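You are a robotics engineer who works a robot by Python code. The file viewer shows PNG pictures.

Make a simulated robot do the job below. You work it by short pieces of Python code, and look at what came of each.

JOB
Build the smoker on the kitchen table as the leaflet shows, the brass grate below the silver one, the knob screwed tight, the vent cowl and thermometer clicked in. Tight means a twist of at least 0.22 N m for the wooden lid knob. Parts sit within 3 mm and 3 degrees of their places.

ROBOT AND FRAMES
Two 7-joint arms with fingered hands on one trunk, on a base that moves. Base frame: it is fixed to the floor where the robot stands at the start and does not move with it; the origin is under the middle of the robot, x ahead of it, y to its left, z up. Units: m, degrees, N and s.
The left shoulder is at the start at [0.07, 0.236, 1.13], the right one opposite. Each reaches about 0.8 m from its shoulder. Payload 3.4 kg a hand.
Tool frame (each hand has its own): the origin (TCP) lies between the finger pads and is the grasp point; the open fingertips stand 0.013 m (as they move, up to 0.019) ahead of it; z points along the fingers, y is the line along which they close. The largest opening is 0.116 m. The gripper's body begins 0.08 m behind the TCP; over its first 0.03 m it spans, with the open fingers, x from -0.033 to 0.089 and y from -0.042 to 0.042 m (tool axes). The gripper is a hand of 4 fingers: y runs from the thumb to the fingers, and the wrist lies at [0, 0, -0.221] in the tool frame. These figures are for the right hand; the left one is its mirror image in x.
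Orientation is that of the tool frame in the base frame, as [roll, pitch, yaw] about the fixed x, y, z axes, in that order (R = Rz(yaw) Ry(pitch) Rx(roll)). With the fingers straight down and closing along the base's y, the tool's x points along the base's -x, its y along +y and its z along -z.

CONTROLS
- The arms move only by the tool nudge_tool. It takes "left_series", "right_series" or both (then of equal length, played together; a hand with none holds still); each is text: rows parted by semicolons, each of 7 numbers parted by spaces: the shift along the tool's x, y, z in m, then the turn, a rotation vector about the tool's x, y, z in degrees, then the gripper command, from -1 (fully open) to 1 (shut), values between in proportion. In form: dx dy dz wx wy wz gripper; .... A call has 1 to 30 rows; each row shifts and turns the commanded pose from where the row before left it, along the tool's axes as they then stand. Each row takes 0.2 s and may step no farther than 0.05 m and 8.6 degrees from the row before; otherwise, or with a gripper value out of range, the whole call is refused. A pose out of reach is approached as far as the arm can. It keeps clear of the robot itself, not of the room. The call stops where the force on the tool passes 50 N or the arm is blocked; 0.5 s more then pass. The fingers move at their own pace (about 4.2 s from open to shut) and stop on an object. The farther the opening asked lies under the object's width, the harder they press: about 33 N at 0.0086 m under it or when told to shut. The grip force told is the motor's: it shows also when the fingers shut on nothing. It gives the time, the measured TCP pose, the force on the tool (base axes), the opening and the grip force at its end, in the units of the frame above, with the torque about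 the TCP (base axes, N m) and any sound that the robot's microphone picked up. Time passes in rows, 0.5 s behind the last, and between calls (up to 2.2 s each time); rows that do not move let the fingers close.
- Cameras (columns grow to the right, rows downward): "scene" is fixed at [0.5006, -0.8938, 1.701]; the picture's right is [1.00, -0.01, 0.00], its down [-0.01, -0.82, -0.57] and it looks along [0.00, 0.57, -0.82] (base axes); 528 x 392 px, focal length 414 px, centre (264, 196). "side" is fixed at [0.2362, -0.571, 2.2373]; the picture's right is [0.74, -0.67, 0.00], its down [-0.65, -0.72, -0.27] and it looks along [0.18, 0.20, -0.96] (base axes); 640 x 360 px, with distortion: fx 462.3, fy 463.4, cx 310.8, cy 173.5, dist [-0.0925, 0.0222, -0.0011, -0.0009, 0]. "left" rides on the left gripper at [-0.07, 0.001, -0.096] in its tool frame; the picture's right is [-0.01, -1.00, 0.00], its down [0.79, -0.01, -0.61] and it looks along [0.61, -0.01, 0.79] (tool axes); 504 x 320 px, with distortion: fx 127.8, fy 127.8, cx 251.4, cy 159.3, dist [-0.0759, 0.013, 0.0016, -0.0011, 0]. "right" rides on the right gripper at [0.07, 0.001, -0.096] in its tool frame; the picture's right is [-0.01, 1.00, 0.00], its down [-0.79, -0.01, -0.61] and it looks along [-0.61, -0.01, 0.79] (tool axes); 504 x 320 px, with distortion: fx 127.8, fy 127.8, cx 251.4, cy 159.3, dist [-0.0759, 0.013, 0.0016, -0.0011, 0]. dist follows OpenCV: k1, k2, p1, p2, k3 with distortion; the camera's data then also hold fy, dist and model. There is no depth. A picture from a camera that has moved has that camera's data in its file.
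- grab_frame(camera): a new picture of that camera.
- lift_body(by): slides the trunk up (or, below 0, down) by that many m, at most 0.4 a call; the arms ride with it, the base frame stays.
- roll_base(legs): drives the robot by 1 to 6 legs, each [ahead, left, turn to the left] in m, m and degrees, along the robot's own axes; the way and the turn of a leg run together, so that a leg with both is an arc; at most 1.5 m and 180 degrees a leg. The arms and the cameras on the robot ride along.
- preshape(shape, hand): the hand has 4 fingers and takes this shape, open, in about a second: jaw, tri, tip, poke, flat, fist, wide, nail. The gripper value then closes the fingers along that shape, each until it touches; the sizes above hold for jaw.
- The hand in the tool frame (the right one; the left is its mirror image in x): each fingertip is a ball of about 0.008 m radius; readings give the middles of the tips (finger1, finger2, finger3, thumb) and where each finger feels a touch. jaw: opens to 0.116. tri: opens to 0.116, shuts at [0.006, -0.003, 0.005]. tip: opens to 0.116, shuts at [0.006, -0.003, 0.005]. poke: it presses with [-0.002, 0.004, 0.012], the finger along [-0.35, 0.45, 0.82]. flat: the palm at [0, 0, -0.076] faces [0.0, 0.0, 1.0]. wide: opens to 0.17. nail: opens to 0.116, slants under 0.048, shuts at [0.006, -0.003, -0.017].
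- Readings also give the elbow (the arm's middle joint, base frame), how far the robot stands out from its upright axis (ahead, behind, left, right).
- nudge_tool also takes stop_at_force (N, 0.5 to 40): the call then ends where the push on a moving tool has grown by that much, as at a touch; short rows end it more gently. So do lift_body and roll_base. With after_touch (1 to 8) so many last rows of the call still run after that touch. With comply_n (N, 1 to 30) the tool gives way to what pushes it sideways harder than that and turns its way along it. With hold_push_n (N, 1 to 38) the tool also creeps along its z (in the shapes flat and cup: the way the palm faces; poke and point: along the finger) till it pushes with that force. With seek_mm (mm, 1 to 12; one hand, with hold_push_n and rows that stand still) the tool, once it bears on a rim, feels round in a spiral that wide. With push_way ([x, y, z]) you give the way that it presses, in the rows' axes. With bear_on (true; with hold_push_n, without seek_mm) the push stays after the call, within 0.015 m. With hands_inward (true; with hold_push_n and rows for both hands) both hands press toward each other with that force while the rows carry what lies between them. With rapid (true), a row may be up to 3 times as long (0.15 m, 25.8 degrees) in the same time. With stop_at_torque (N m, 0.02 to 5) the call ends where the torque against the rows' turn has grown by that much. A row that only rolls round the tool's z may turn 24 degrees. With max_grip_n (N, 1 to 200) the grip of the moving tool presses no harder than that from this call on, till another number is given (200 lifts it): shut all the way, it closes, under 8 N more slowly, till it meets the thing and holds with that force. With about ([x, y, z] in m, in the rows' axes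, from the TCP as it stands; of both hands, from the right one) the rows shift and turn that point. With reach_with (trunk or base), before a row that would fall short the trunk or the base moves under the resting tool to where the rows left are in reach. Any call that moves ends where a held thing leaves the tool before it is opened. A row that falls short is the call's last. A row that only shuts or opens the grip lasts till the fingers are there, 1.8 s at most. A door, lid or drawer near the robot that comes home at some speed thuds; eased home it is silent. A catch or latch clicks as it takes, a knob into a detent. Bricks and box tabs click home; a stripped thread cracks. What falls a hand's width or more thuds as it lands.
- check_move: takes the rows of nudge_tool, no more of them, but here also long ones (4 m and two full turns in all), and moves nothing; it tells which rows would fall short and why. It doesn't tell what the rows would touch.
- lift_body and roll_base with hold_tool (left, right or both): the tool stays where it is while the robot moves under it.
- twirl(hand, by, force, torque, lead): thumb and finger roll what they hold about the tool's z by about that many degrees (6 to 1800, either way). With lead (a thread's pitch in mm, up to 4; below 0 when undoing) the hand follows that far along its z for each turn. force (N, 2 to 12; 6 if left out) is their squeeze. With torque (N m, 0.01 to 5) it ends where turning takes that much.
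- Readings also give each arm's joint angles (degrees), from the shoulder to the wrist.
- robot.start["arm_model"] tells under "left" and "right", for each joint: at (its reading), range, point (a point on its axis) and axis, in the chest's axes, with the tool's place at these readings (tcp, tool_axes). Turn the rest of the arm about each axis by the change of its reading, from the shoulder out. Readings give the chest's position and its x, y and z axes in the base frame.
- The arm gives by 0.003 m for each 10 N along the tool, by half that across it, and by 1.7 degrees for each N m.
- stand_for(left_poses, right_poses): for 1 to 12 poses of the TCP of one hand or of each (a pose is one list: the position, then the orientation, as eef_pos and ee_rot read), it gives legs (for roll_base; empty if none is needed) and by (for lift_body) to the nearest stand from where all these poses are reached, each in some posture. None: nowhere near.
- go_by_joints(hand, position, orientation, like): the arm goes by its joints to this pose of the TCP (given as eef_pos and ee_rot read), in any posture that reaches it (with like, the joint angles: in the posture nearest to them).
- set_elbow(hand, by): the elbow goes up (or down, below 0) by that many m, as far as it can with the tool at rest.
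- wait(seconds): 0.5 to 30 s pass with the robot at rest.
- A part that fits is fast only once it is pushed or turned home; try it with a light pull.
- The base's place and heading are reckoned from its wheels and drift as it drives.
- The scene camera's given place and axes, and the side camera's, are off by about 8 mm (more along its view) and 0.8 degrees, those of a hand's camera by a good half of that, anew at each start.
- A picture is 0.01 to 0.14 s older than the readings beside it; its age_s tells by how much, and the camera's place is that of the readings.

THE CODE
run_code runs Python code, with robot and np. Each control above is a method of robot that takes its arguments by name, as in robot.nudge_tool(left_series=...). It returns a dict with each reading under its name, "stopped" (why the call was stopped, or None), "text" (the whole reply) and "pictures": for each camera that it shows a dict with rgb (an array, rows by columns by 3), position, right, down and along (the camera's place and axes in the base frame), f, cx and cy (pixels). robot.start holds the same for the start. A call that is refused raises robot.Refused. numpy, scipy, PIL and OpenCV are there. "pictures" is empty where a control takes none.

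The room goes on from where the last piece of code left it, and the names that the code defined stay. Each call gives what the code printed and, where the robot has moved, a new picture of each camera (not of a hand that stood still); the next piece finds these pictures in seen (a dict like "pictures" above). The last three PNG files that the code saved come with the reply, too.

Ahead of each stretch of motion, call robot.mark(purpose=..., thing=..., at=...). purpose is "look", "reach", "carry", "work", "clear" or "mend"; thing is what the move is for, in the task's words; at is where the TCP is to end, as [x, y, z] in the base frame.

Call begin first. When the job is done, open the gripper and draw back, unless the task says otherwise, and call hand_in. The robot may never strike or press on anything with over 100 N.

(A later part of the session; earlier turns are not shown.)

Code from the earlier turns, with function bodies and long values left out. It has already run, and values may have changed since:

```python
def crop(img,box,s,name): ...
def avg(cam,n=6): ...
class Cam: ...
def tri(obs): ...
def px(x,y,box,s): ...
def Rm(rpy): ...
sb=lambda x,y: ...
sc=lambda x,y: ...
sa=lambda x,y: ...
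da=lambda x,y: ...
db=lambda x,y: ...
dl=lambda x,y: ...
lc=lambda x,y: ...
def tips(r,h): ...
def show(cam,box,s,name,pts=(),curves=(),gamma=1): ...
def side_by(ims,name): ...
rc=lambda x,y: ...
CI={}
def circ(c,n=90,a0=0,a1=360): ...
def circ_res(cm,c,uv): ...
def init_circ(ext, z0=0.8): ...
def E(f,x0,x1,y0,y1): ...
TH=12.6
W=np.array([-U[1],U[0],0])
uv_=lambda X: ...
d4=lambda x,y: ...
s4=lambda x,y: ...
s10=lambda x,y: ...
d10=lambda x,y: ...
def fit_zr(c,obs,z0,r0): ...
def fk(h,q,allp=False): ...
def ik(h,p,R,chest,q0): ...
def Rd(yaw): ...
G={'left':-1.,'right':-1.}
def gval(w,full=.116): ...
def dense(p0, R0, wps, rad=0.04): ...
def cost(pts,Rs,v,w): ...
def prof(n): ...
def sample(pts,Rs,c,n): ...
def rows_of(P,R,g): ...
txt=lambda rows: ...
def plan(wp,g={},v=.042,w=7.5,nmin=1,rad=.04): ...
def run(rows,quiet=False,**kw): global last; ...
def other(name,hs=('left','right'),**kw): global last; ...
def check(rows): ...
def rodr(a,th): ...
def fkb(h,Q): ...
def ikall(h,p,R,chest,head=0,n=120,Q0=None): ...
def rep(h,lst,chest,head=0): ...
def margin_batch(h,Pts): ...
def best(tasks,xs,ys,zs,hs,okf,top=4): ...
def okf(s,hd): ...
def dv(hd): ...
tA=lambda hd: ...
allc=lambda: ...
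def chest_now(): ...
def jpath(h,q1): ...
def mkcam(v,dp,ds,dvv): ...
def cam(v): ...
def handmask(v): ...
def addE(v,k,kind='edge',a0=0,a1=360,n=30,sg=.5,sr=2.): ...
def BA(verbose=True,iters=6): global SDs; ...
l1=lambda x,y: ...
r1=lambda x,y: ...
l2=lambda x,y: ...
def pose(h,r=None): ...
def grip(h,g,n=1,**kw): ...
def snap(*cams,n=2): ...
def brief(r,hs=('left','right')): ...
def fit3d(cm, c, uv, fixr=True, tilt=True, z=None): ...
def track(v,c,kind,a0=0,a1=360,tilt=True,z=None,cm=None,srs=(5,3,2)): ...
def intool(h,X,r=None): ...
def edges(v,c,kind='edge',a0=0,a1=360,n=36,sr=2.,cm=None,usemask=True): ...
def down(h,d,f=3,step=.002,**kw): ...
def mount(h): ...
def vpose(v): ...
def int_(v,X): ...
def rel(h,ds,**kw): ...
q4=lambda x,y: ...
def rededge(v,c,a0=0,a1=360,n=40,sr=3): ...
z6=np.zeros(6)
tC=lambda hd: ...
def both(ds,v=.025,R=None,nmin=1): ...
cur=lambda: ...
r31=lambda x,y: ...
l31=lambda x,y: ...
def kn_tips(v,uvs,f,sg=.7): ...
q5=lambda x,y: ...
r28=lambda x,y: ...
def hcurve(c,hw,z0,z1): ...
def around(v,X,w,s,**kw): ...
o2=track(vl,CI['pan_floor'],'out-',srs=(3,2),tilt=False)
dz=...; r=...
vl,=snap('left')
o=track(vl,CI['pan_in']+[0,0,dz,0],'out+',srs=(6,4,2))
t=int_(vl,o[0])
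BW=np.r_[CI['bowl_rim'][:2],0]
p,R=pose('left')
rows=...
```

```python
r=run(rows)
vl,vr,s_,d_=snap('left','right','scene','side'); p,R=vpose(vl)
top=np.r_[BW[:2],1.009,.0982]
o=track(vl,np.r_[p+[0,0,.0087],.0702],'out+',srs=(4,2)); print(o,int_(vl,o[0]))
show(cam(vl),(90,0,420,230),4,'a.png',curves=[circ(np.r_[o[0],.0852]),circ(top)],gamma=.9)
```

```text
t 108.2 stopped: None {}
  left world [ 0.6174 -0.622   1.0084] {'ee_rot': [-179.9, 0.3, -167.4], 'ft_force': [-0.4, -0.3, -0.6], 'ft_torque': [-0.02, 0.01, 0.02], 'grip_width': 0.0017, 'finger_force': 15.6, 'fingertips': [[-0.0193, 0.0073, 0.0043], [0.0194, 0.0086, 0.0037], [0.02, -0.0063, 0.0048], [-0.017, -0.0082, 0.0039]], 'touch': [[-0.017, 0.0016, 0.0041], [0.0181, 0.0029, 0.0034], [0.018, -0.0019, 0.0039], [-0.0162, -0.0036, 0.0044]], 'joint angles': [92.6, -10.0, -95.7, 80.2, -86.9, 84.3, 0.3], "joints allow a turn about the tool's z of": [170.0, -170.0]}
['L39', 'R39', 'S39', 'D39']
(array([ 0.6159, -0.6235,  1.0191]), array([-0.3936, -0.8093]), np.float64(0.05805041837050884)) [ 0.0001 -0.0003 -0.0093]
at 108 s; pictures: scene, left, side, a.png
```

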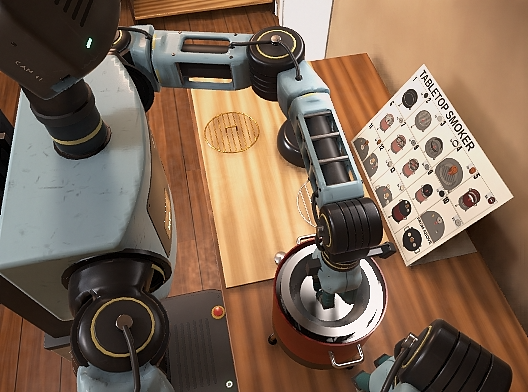

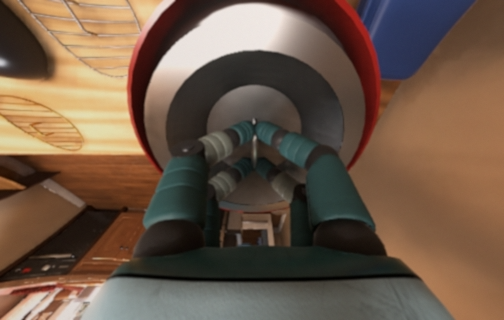

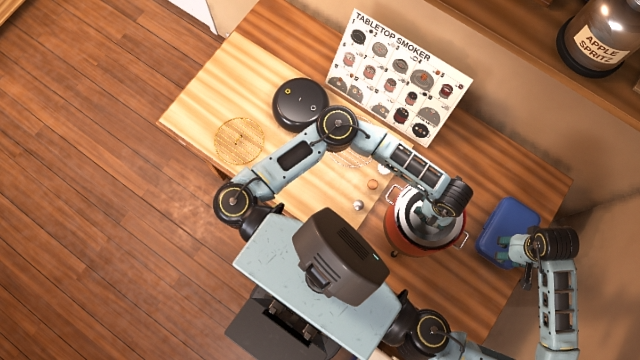

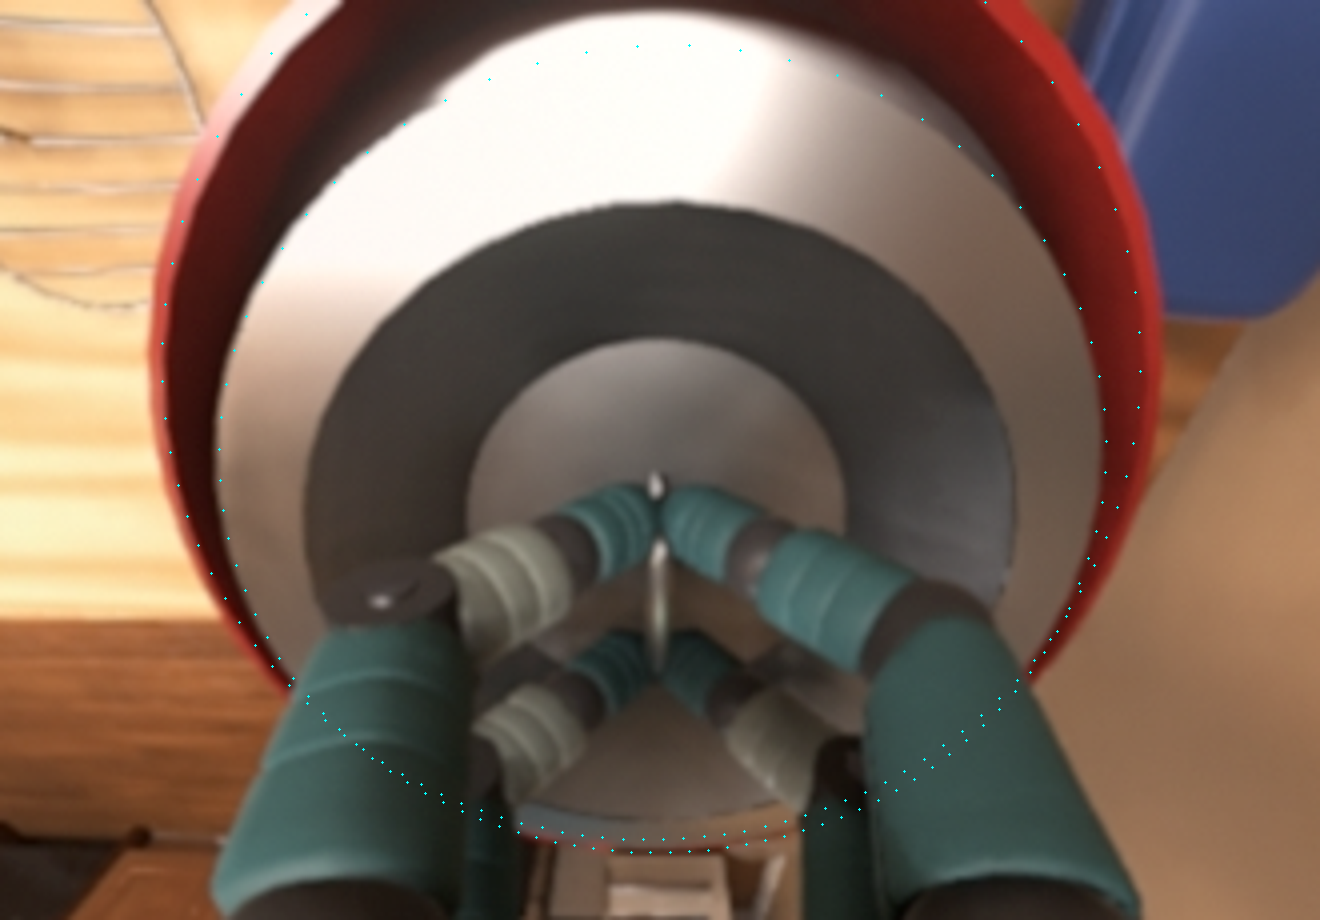

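```python
def rimfit(v,c,a0=0,a1=360,z=None):
    c=np.array(c,float)
    for sr in (7,4,2.5):
        e=rededge(v,c,a0,a1,70,sr); o=fit3d(cam(v),c,e,tilt=False,z=z); c[:3]=o[0]
    return c,o[2],len(e)
ob=rimfit(vl,np.r_[BW[:2],1.011,.0985]); print(ob,ob[0][:3]-o[0])
for vv in ['S34','D34','R34']: print(vv,rimfit(vv,np.r_[BW[:2],1.011,.0985],-30,110,z=1.0105))
show(cam(vl),(90,0,420,230),4,'a.png',curves=[circ(ob[0])],gamma=.9)
```

```text
(array([ 0.6189, -0.622 ,  1.0118,  0.0985]), np.float64(0.3674642474149753), 27) [ 0.003   0.0016 -0.0073]
S34 (array([ 0.6181, -0.6225,  1.0105,  0.0985]), np.float64(0.29961934249200795), 70)
D34 (array([ 0.5987, -0.6226,  1.0105,  0.0985]), np.float64(1.0312082351622287), 62)
R34 (array([ 0.6193, -0.6251,  1.0105,  0.0985]), np.float64(0.4577031707568846), 31)
at 108 s; pictures: a.png
```

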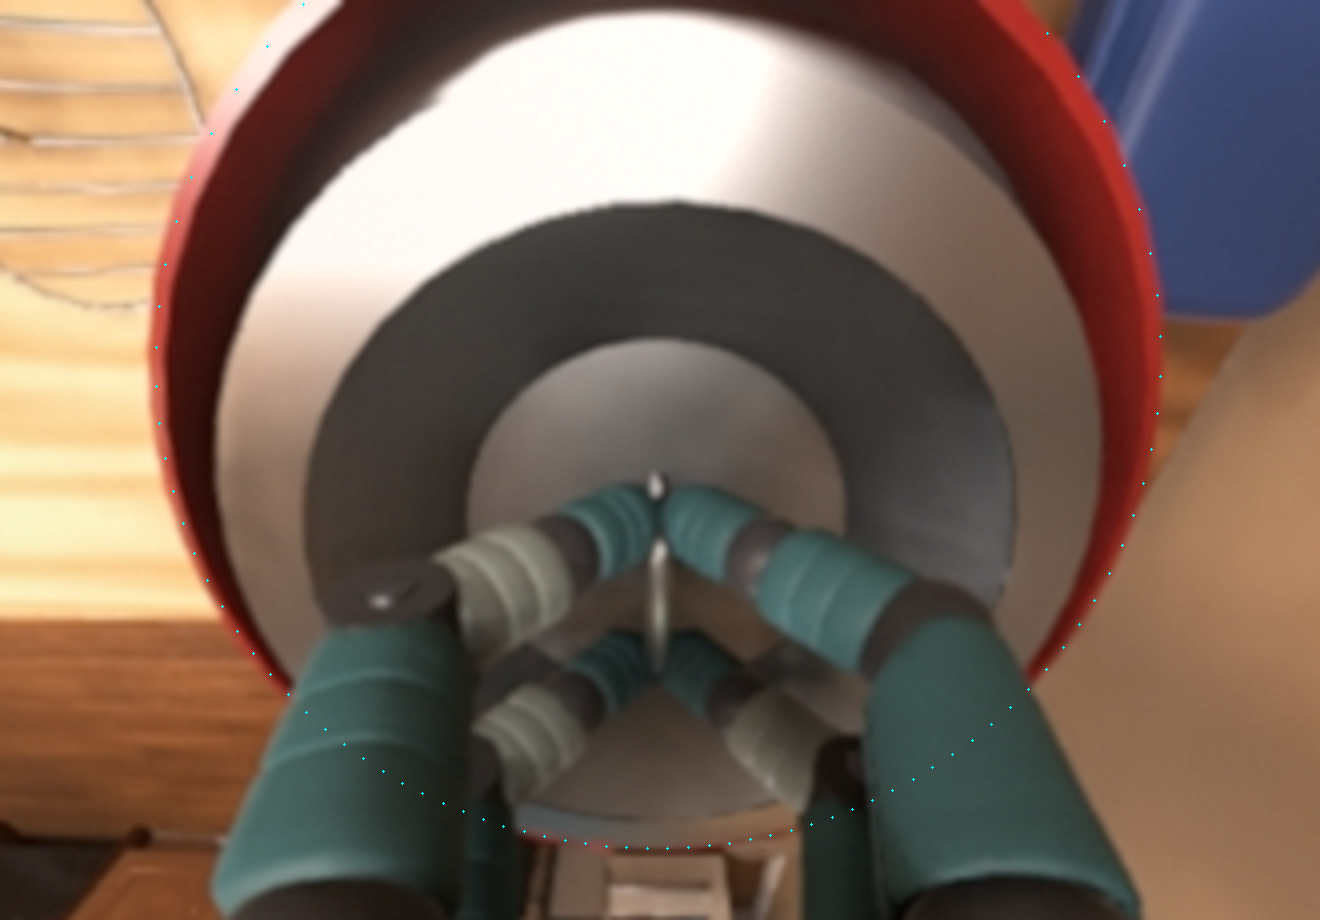

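```python
p,R=pose('left'); r=run(plan({'left':[(p+[.0028,.0016,-.021],Rd(TH))]},v=.009))
vl,=snap('left'); p,R=vpose(vl)
o=track(vl,np.r_[p+[0,0,.009],.0702],'out+',srs=(4,2)); ob=rimfit(vl,np.r_[BW[:2],1.011,.0985]); print(o,ob,ob[0][:3]-o[0])
show(cam(vl),(60,0,450,230),4,'a.png',curves=[circ(np.r_[o[0],.0852]),circ(ob[0])],gamma=.9)
```

```text
t 109.6 stopped: None {}
  left world [ 0.621  -0.6204  0.9882] {'ee_rot': [179.7, -0.2, -167.3], 'ft_force': [0.2, 0.4, -1.9], 'ft_torque': [0.0, -0.02, 0.0], 'grip_width': 0.0022, 'finger_force': 16.1, 'fingertips': [[-0.0193, 0.0073, 0.0043], [0.0189, 0.0069, 0.0047], [0.02, -0.0063, 0.0048], [-0.017, -0.0082, 0.0039]], 'touch': [[-0.0176, 0.0012, 0.0039], [0.0185, 0.0025, 0.0047], [0.0176, -0.0024, 0.0038], [-0.0175, -0.0027, 0.0038]], 'joint angles': [90.5, -10.3, -97.5, 78.6, -87.8, 82.7, -0.8], "joints allow a turn about the tool's z of": [170.0, -170.0]}
['L40']
(array([ 0.6202, -0.6229,  0.9978]), array([ 1.2893, -0.1592]), np.float64(0.09185915613534046)) (array([ 0.6205, -0.6224,  1.0109,  0.0985]), np.float64(0.1315565829613924), 28) [0.0003 0.0005 0.0131]
at 110 s; pictures: scene, left, side, a.png
```

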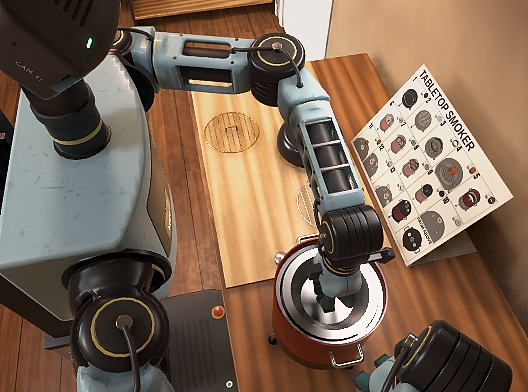

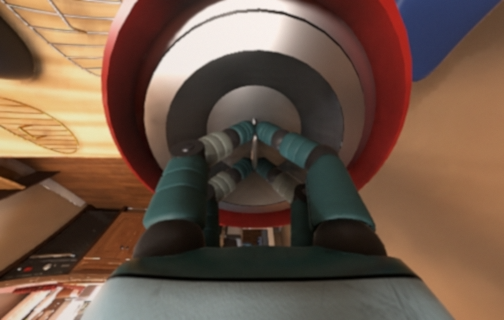

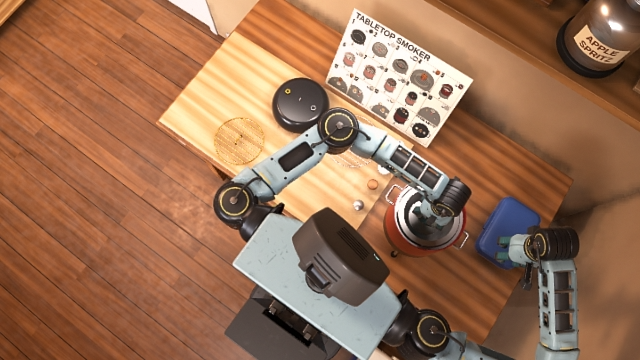

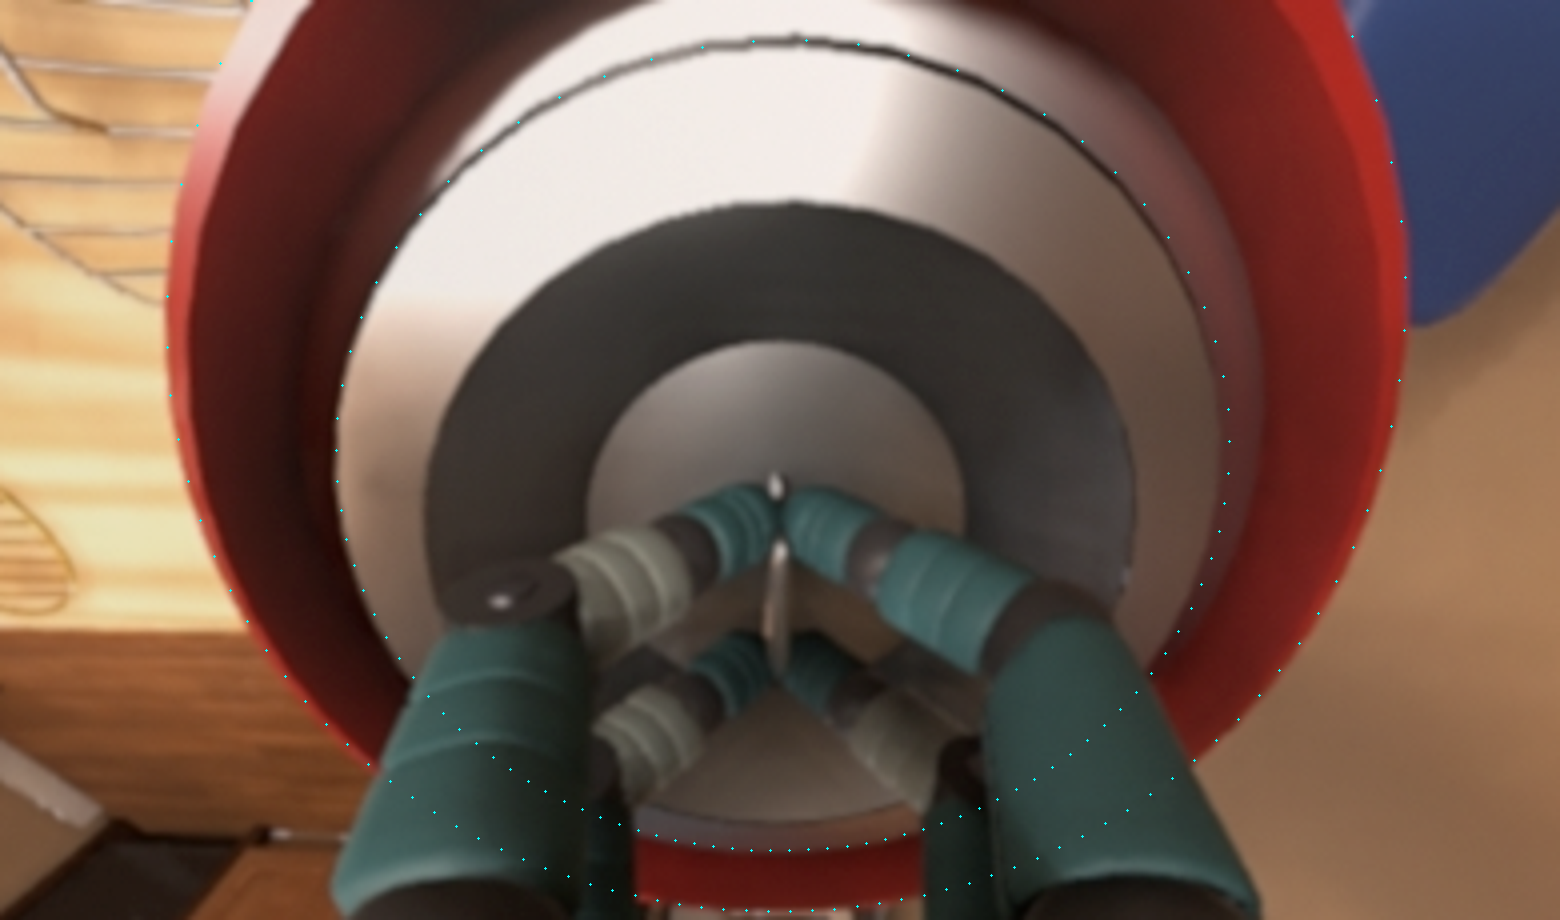

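```python
r=run({'left':[np.r_[0,.0003,.003,0,0,0,1]]+[np.r_[0,0,.005,0,0,0,1]]*12+[np.r_[0,0,.003,0,0,0,1]]*5},stop_at_force=4)
vl,vr,s_,d_=snap('left','right','scene','side'); p,R=vpose(vl)
o=track(vl,np.r_[p+[0,0,.009],.0702],'out+',srs=(4,2)); print(o,int_(vl,o[0]))
show(cam(vl),(60,0,450,230),4,'a.png',curves=[circ(np.r_[o[0],.0852])],gamma=.7)
show(cam(s_),(255,215,400,380),6,'b.png',gamma=.6)
```

```text
t 113.3 stopped: stopped in row 16 (left hand): the force on the tool changed by as much as was asked; the commanded pose now lies on the row's line, as far along as the tool got {'stopped in row 16 (left hand)': "the force on the tool changed by as much as was asked; the commanded pose now lies on the row's line, as far along as the tool got"}
  left world [ 0.6204 -0.6205  0.9237] {'ee_rot': [179.7, -0.1, -167.3], 'ft_force': [0.4, -0.6, 0.4], 'ft_torque': [-0.03, -0.04, 0.02], 'grip_width': 0.0023, 'finger_force': 16.0, 'fingertips': [[-0.0193, 0.0073, 0.0043], [0.0189, 0.0069, 0.0047], [0.02, -0.0063, 0.0048], [-0.017, -0.0082, 0.0039]], 'touch': [[-0.0173, 0.0017, 0.004], [0.0173, 0.0032, 0.0047], [0.0179, -0.0023, 0.004], [-0.017, -0.0019, 0.004]], 'joint angles': [84.3, -11.9, -103.6, 75.1, -92.2, 76.7, -1.7], "joints allow a turn about the tool's z of": [170.0, -170.0]}
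['L41', 'R41', 'S41', 'D41']
(array([ 0.6198, -0.6214,  0.9332]), array([ 0.0221, -0.0388]), np.float64(0.0613711863860153)) [ 0.0004 -0.     -0.0099]
at 113 s; pictures: scene, left, side, a.png, b.png
```

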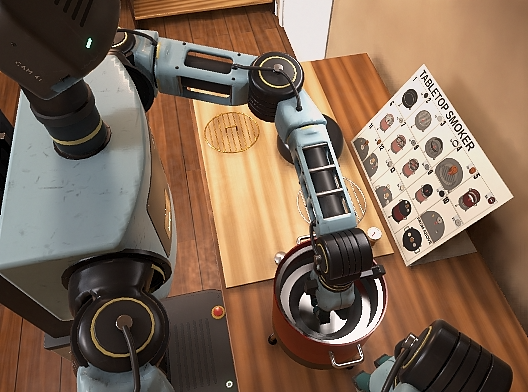

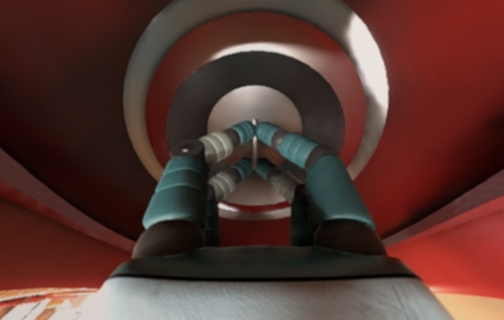

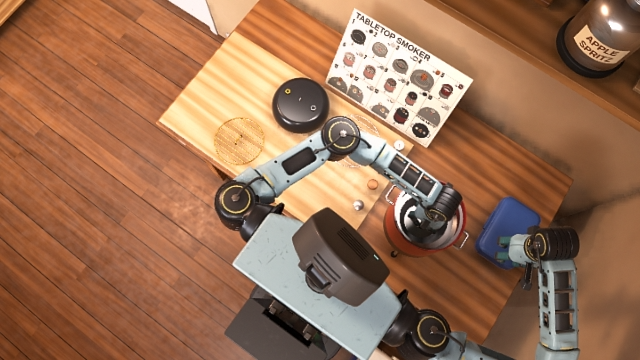

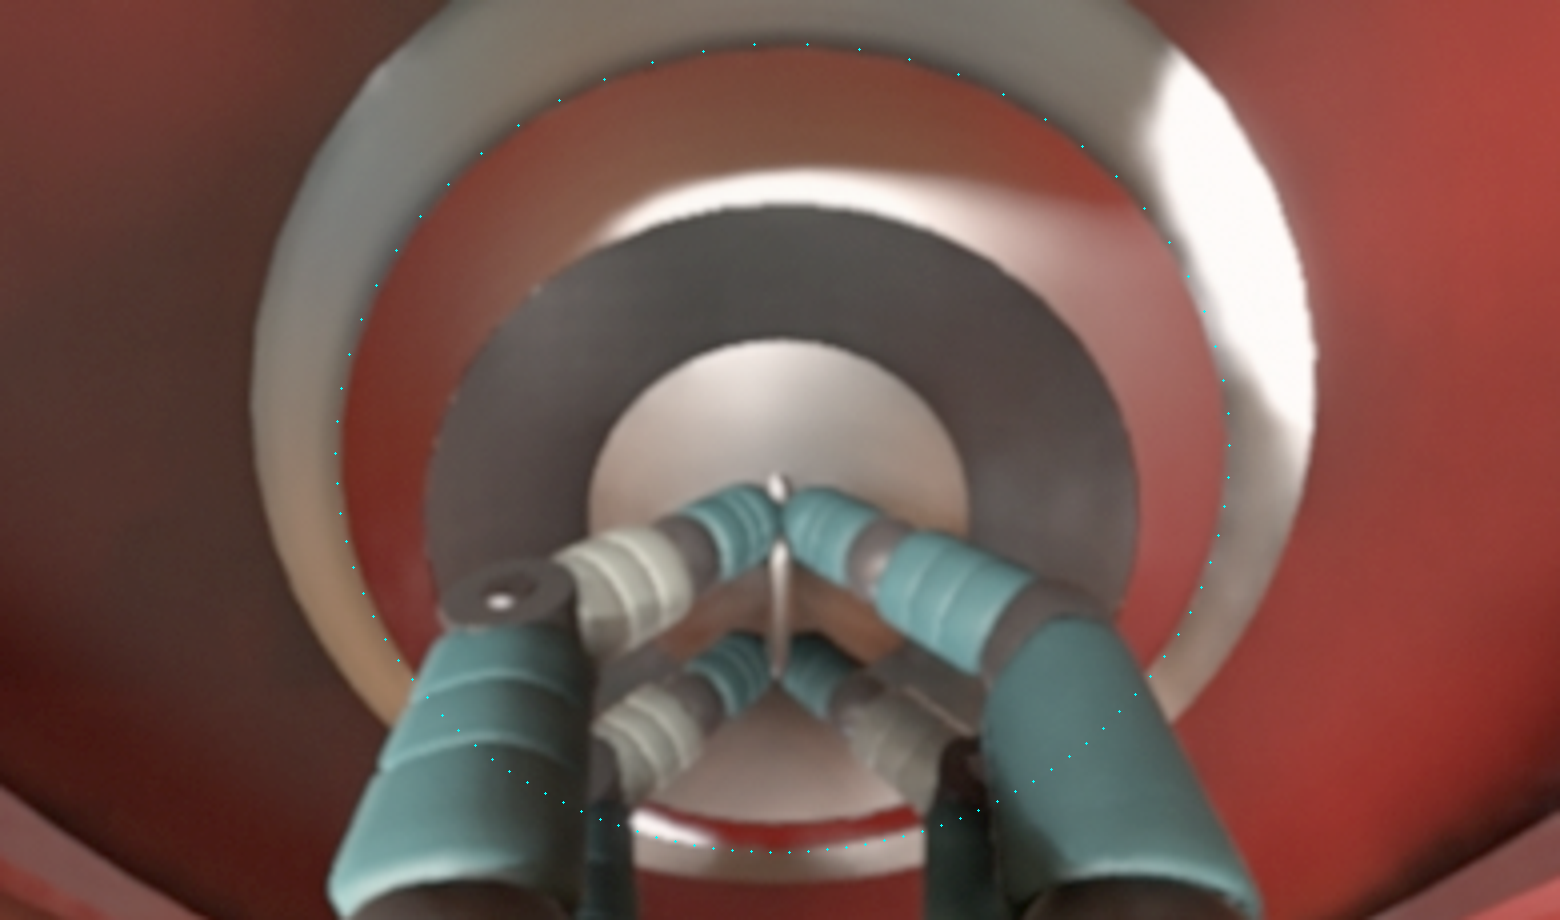

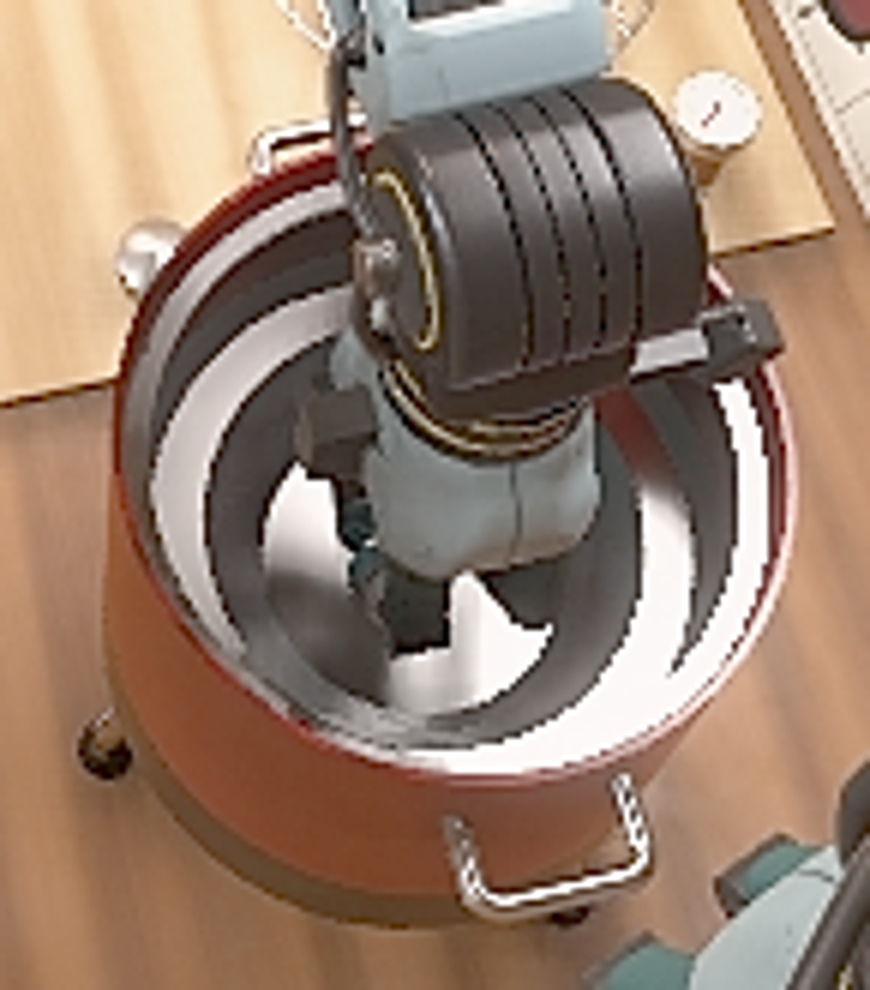

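```python
robot.mark(purpose='clear',thing='water pan',at=list(BW+[0,0,1.05]))
r=grip('left',gval(.016),1,quiet=True); print(r['left_grip_width'],r.get('left_touch'))
GB=np.r_[CI['gbrass'][:2],0]
robot.mark(purpose='reach',thing='brass grate',at=list(GB+[0,0,.779]))
p,R=pose('left')
rows=plan({'left':[(np.r_[p[:2],1.055],None,.04),(BW+W*.2+[0,0,1.05],None,.06),(GB-W*.02+[0,0,.85],None,.04),(GB+[0,0,.803],Rd(TH))]}); print(len(rows['left']))
r=run(rows)
vl,vr,s_,d_=snap('left','right','scene','side')
o=track(vl,CI['gbrass'],'gold',srs=(5,3,2),tilt=False); print(o,int_(vl,o[0]))
show(cam(vl),(120,20,390,230),5,'a.png',curves=[circ(np.r_[o[0],.0826]),hcurve(o[0],.0165,o[0][2],o[0][2]+.02)])
pp=np.r_[BW[:2],.932,.0702]
side_by([show(cam(s_),(255,215,400,380),6,None,curves=[circ(pp,60),circ(top,60)],gamma=.8),show(cam(d_),(375,165,480,265),9,None,curves=[circ(pp,60),circ(top,60)],gamma=.8)],'b.png')
```

```text
0.018 None
22
t 119.5 stopped: None {}
  left world [ 0.4047 -0.0196  0.7999] {'ee_rot': [-179.7, 0.2, -167.8], 'ft_force': [-0.2, -0.7, 0.0], 'ft_torque': [0.01, 0.01, 0.02], 'grip_width': 0.0172, 'finger_force': 0.1, 'fingertips': [[-0.0189, 0.0156, 0.0051], [0.019, 0.0161, 0.005], [0.0188, -0.0159, 0.0042], [-0.0178, -0.0161, 0.004]], 'joint angles': [75.8, 94.8, -120.6, 103.2, -101.1, 46.0, -77.5], "joints allow a turn about the tool's z of": [90.0, -250.0]}
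['L42', 'R42', 'S42', 'D42']
(array([ 0.4031, -0.0224,  0.7608]), array([0.0001, 0.    ]), np.float64(0.5613446551182497)) [ 0.0004 -0.0009  0.0379]
at 119 s; pictures: scene, left, side, a.png, b.png
```

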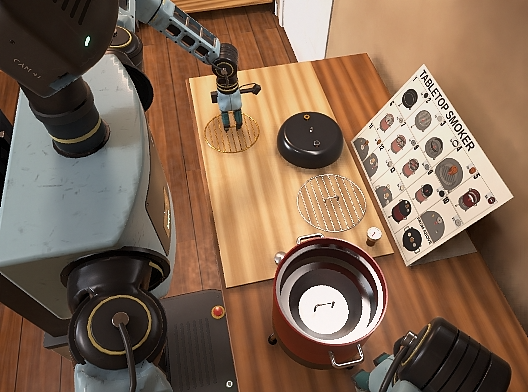

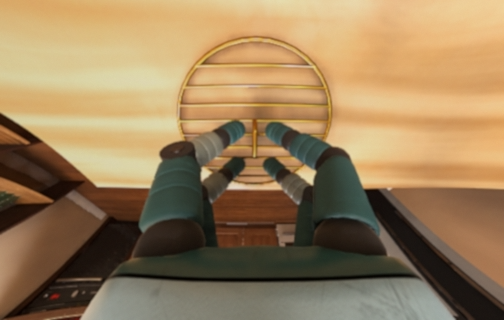

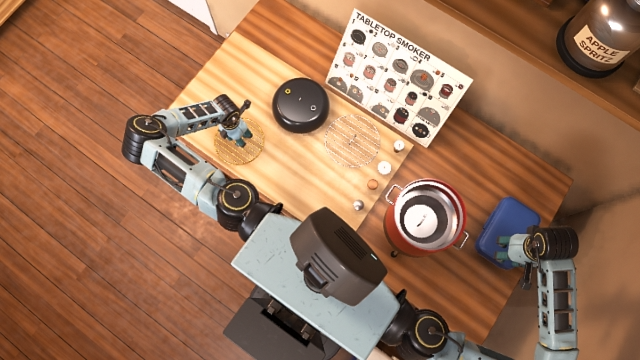

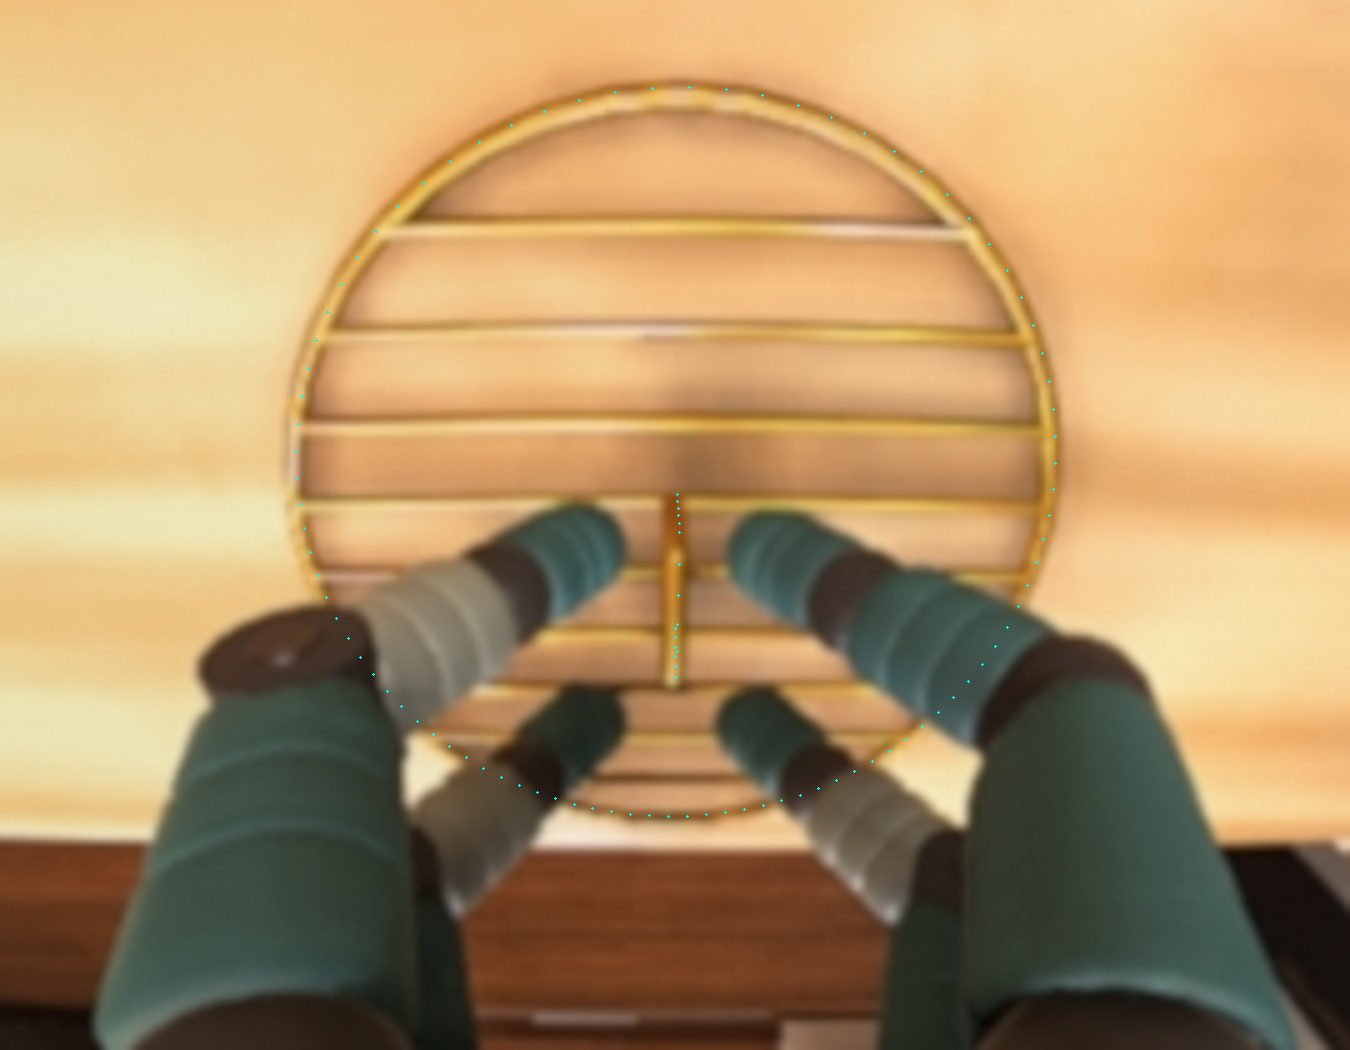

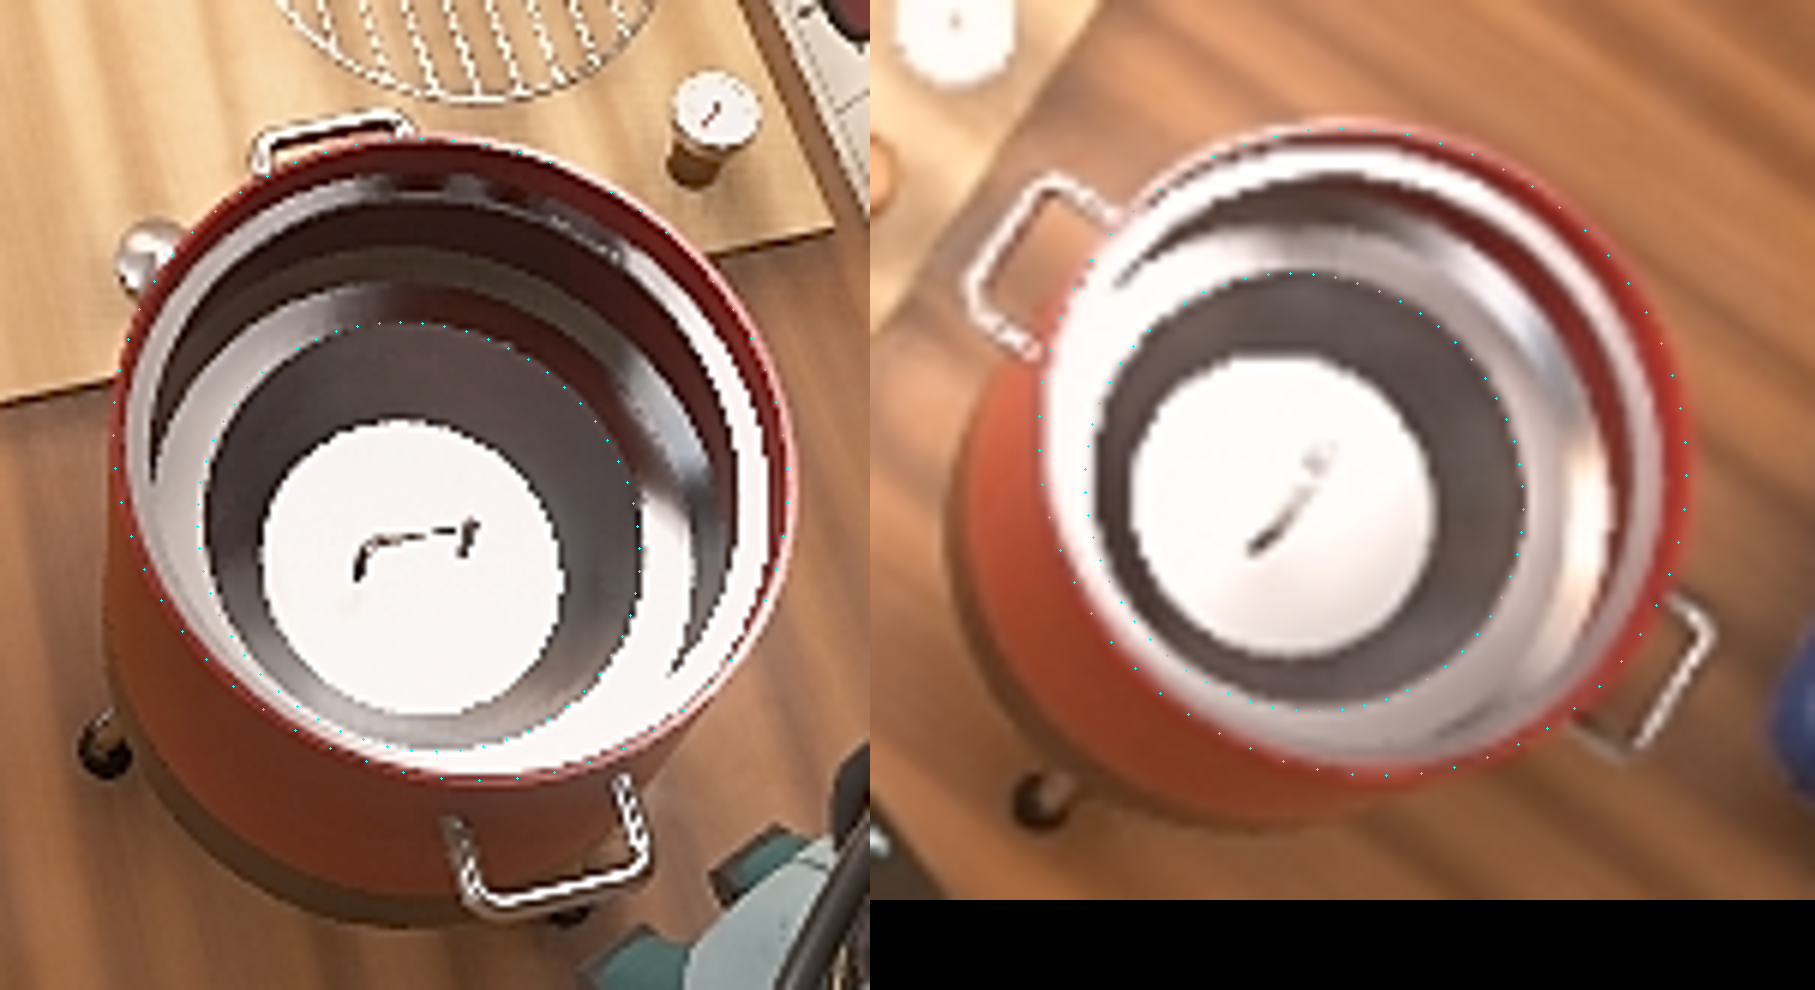

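```python
cm=cam(vl)
pts=np.array([q5(*a) for a in [(678,97),(295,450),(1048,450),(670,817),(387,228),(967,232),(500,137),(850,137),(320,580),(1025,580)]])
o=fit3d(cm,CI['gbrass'],pts,tilt=False); print(o,int_(vl,o[0]))
print([int_(vl,cm.onz(q5(675,y),o[0][2]))[0].round(4) for y in [228,332,425,502,570,633,688,735,777]])
```

```text
(array([ 0.4019, -0.0219,  0.76  ]), array([0., 0.]), np.float64(0.08492602647211522)) [ 0.0015 -0.0001  0.0387]
[np.float64(-0.0631), np.float64(-0.0467), np.float64(-0.03), np.float64(-0.0141), np.float64(0.0018), np.float64(0.0186), np.float64(0.0352), np.float64(0.0512), np.float64(0.0672)]
at 119 s; pictures: none, as the robot has not moved
```

```python
def tmove(h,d,g=None,v=.01,rot=(0,0,0),**kw):
    d=np.array(d,float); n=1
    while prof(n)[-1]<np.linalg.norm(d)/v: n+=1
    w=np.diff(prof(n)); w/=w.sum(); return run({h:[np.r_[d*a,np.array(rot)*a,G[h] if g is None else g] for a in w]},**kw)
r=tmove('left',[.0018,0,.0217],gval(.013))
vl,=snap('left'); p,R=vpose(vl)
c=np.r_[p+R@[0,0,.017],.0826]
show(cam(vl),(120,20,390,230),5,'a.png',curves=[circ(c),hcurve(c,.0163,c[2],c[2]+.02)],pts=[p+R@[s*.019,0,.0045] for s in(-1,1)])
```

```text
t 121.8 stopped: None {}
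  left world [ 0.4014 -0.0235  0.7776] {'ee_rot': [-179.7, 0.3, -167.8], 'ft_force': [0.0, -0.3, 0.2], 'ft_torque': [-0.03, 0.03, -0.01], 'grip_width': 0.0134, 'finger_force': 0.1, 'fingertips': [[-0.0196, 0.0143, 0.0049], [0.0186, 0.015, 0.005], [0.0189, -0.0141, 0.0048], [-0.0177, -0.0148, 0.0041]], 'joint angles': [73.3, 91.2, -122.5, 100.3, -101.1, 41.4, -76.1], "joints allow a turn about the tool's z of": [90.0, -250.0]}
['L43']
at 122 s; pictures: scene, left, side, a.png
```

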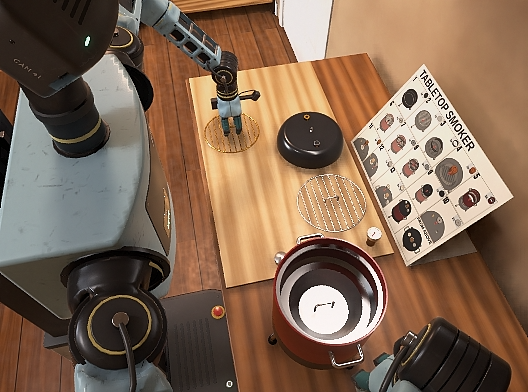

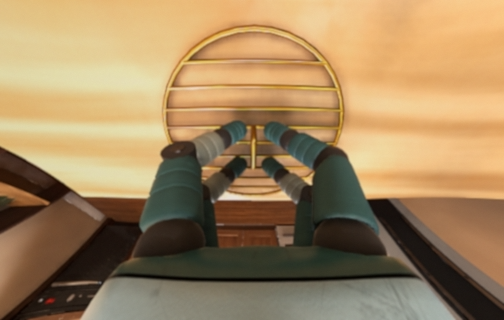

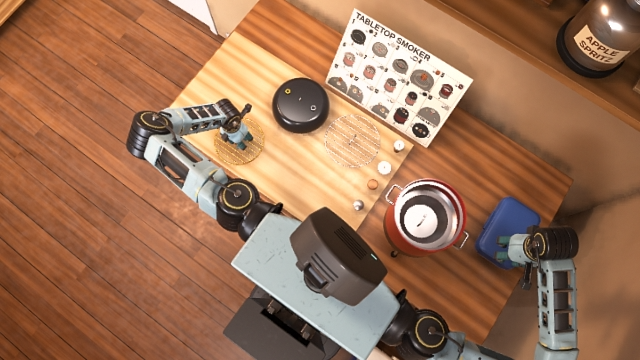

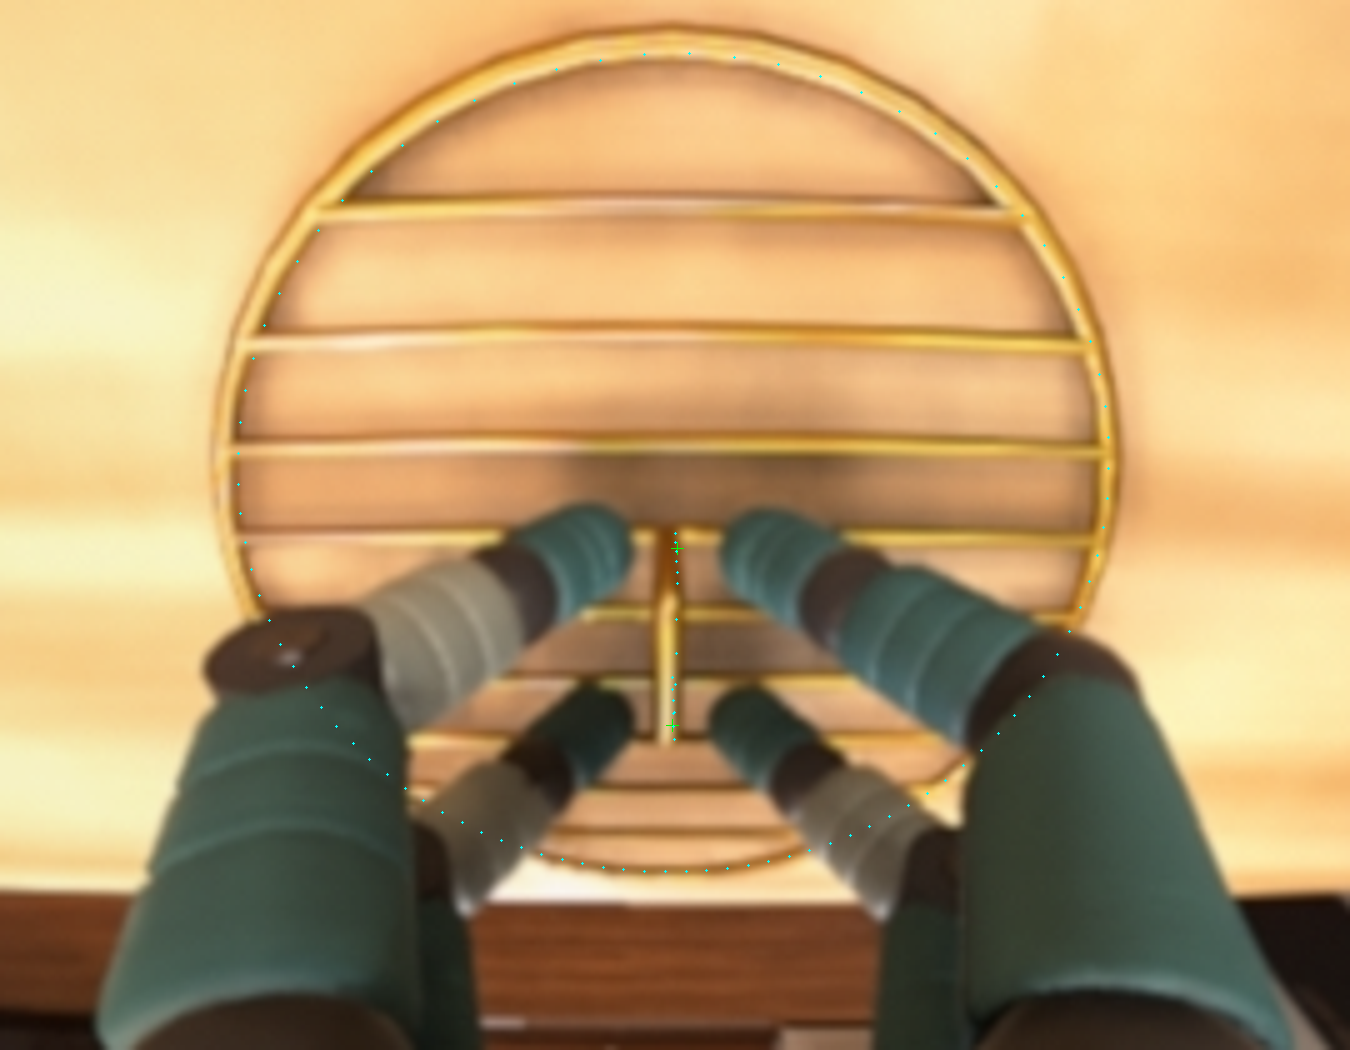

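```python
cm=cam(vl)
o=fit3d(cm,CI['gbrass'],np.array([q5(*a) for a in [(670,43),(222,470),(1108,470),(665,872),(322,212),(1016,212),(243,590),(1085,595)]]),tilt=False); t=int_(vl,o[0]); print(o,t)
print([int_(vl,cm.onz(q5(668,y),o[0][2]))[0].round(4) for y in [203,333,443,533,612,679,737]])
r=run({'left':[np.r_[np.clip(t[0]+.0003,-.001,.001),t[1],0,0,0,0,G['left']],np.r_[z6,G['left']],np.r_[z6,1],np.r_[z6,1]]},max_grip_n=12)
ok=r.get('left_touch') and all(r['left_touch']) and min(abs(a[1]) for a in r['left_fingertips'])>.005
if ok:
    robot.mark(purpose='carry',thing='brass grate',at=list(BW+[0,0,.951]))
    r=tmove('left',[0,0,-.025])
vl,=snap('left'); p,R=vpose(vl); c=np.r_[p+R@[0,0,.016],.0826]
show(cam(vl),(120,20,390,230),5,'a.png',curves=[circ(c)])
```

```text
(array([ 0.4011, -0.0208,  0.7624]), array([-0., -0.]), np.float64(0.29230667351498596)) [-0.0008  0.0016  0.0156]
[np.float64(-0.0662), np.float64(-0.0495), np.float64(-0.0329), np.float64(-0.0169), np.float64(-0.0006), np.float64(0.0156), np.float64(0.0318)]
t 123.6 stopped: None {}
  left world [ 0.4021 -0.0207  0.7776] {'ee_rot': [-179.7, 0.2, -167.8], 'ft_force': [-1.2, -0.4, -0.5], 'mean force': [0.02, -0.03, 0.22], 'ft_torque': [-0.02, 0.02, 0.04], 'grip_width': 0.0024, 'finger_force': 12.3, 'fingertips': [[-0.0184, 0.0068, 0.0035], [0.0196, 0.0066, 0.0045], [0.0186, -0.0081, 0.0046], [-0.0186, -0.0084, 0.003]], 'touch': [[-0.0166, 0.002, 0.0032], [0.0168, 0.0028, 0.0044], [0.0163, -0.0027, 0.004], [-0.016, -0.0022, 0.0037]], 'joint angles': [73.2, 91.1, -122.5, 99.9, -100.7, 41.4, -76.5], "joints allow a turn about the tool's z of": [90.0, -250.0]}
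t 125.1 stopped: None {}
  left world [ 0.4028 -0.0204  0.8033] {'ee_rot': [-179.7, 0.3, -167.8], 'ft_force': [-1.1, 0.8, -1.2], 'ft_torque': [0.05, 0.0, 0.0], 'grip_width': 0.0023, 'finger_force': 12.8, 'fingertips': [[-0.0184, 0.0068, 0.0035], [0.0196, 0.0066, 0.0045], [0.0186, -0.0081, 0.0046], [-0.0186, -0.0084, 0.003]], 'touch': [[-0.0162, 0.0021, 0.0043], [0.0168, 0.002, 0.0027], [0.0162, -0.0032, 0.0047], [-0.0158, -0.0029, 0.0042]], 'joint angles': [74.7, 95.6, -119.1, 104.1, -101.4, 46.5, -77.4], "joints allow a turn about the tool's z of": [90.0, -250.0]}
['L44']
at 125 s; pictures: scene, left, side, a.png
```

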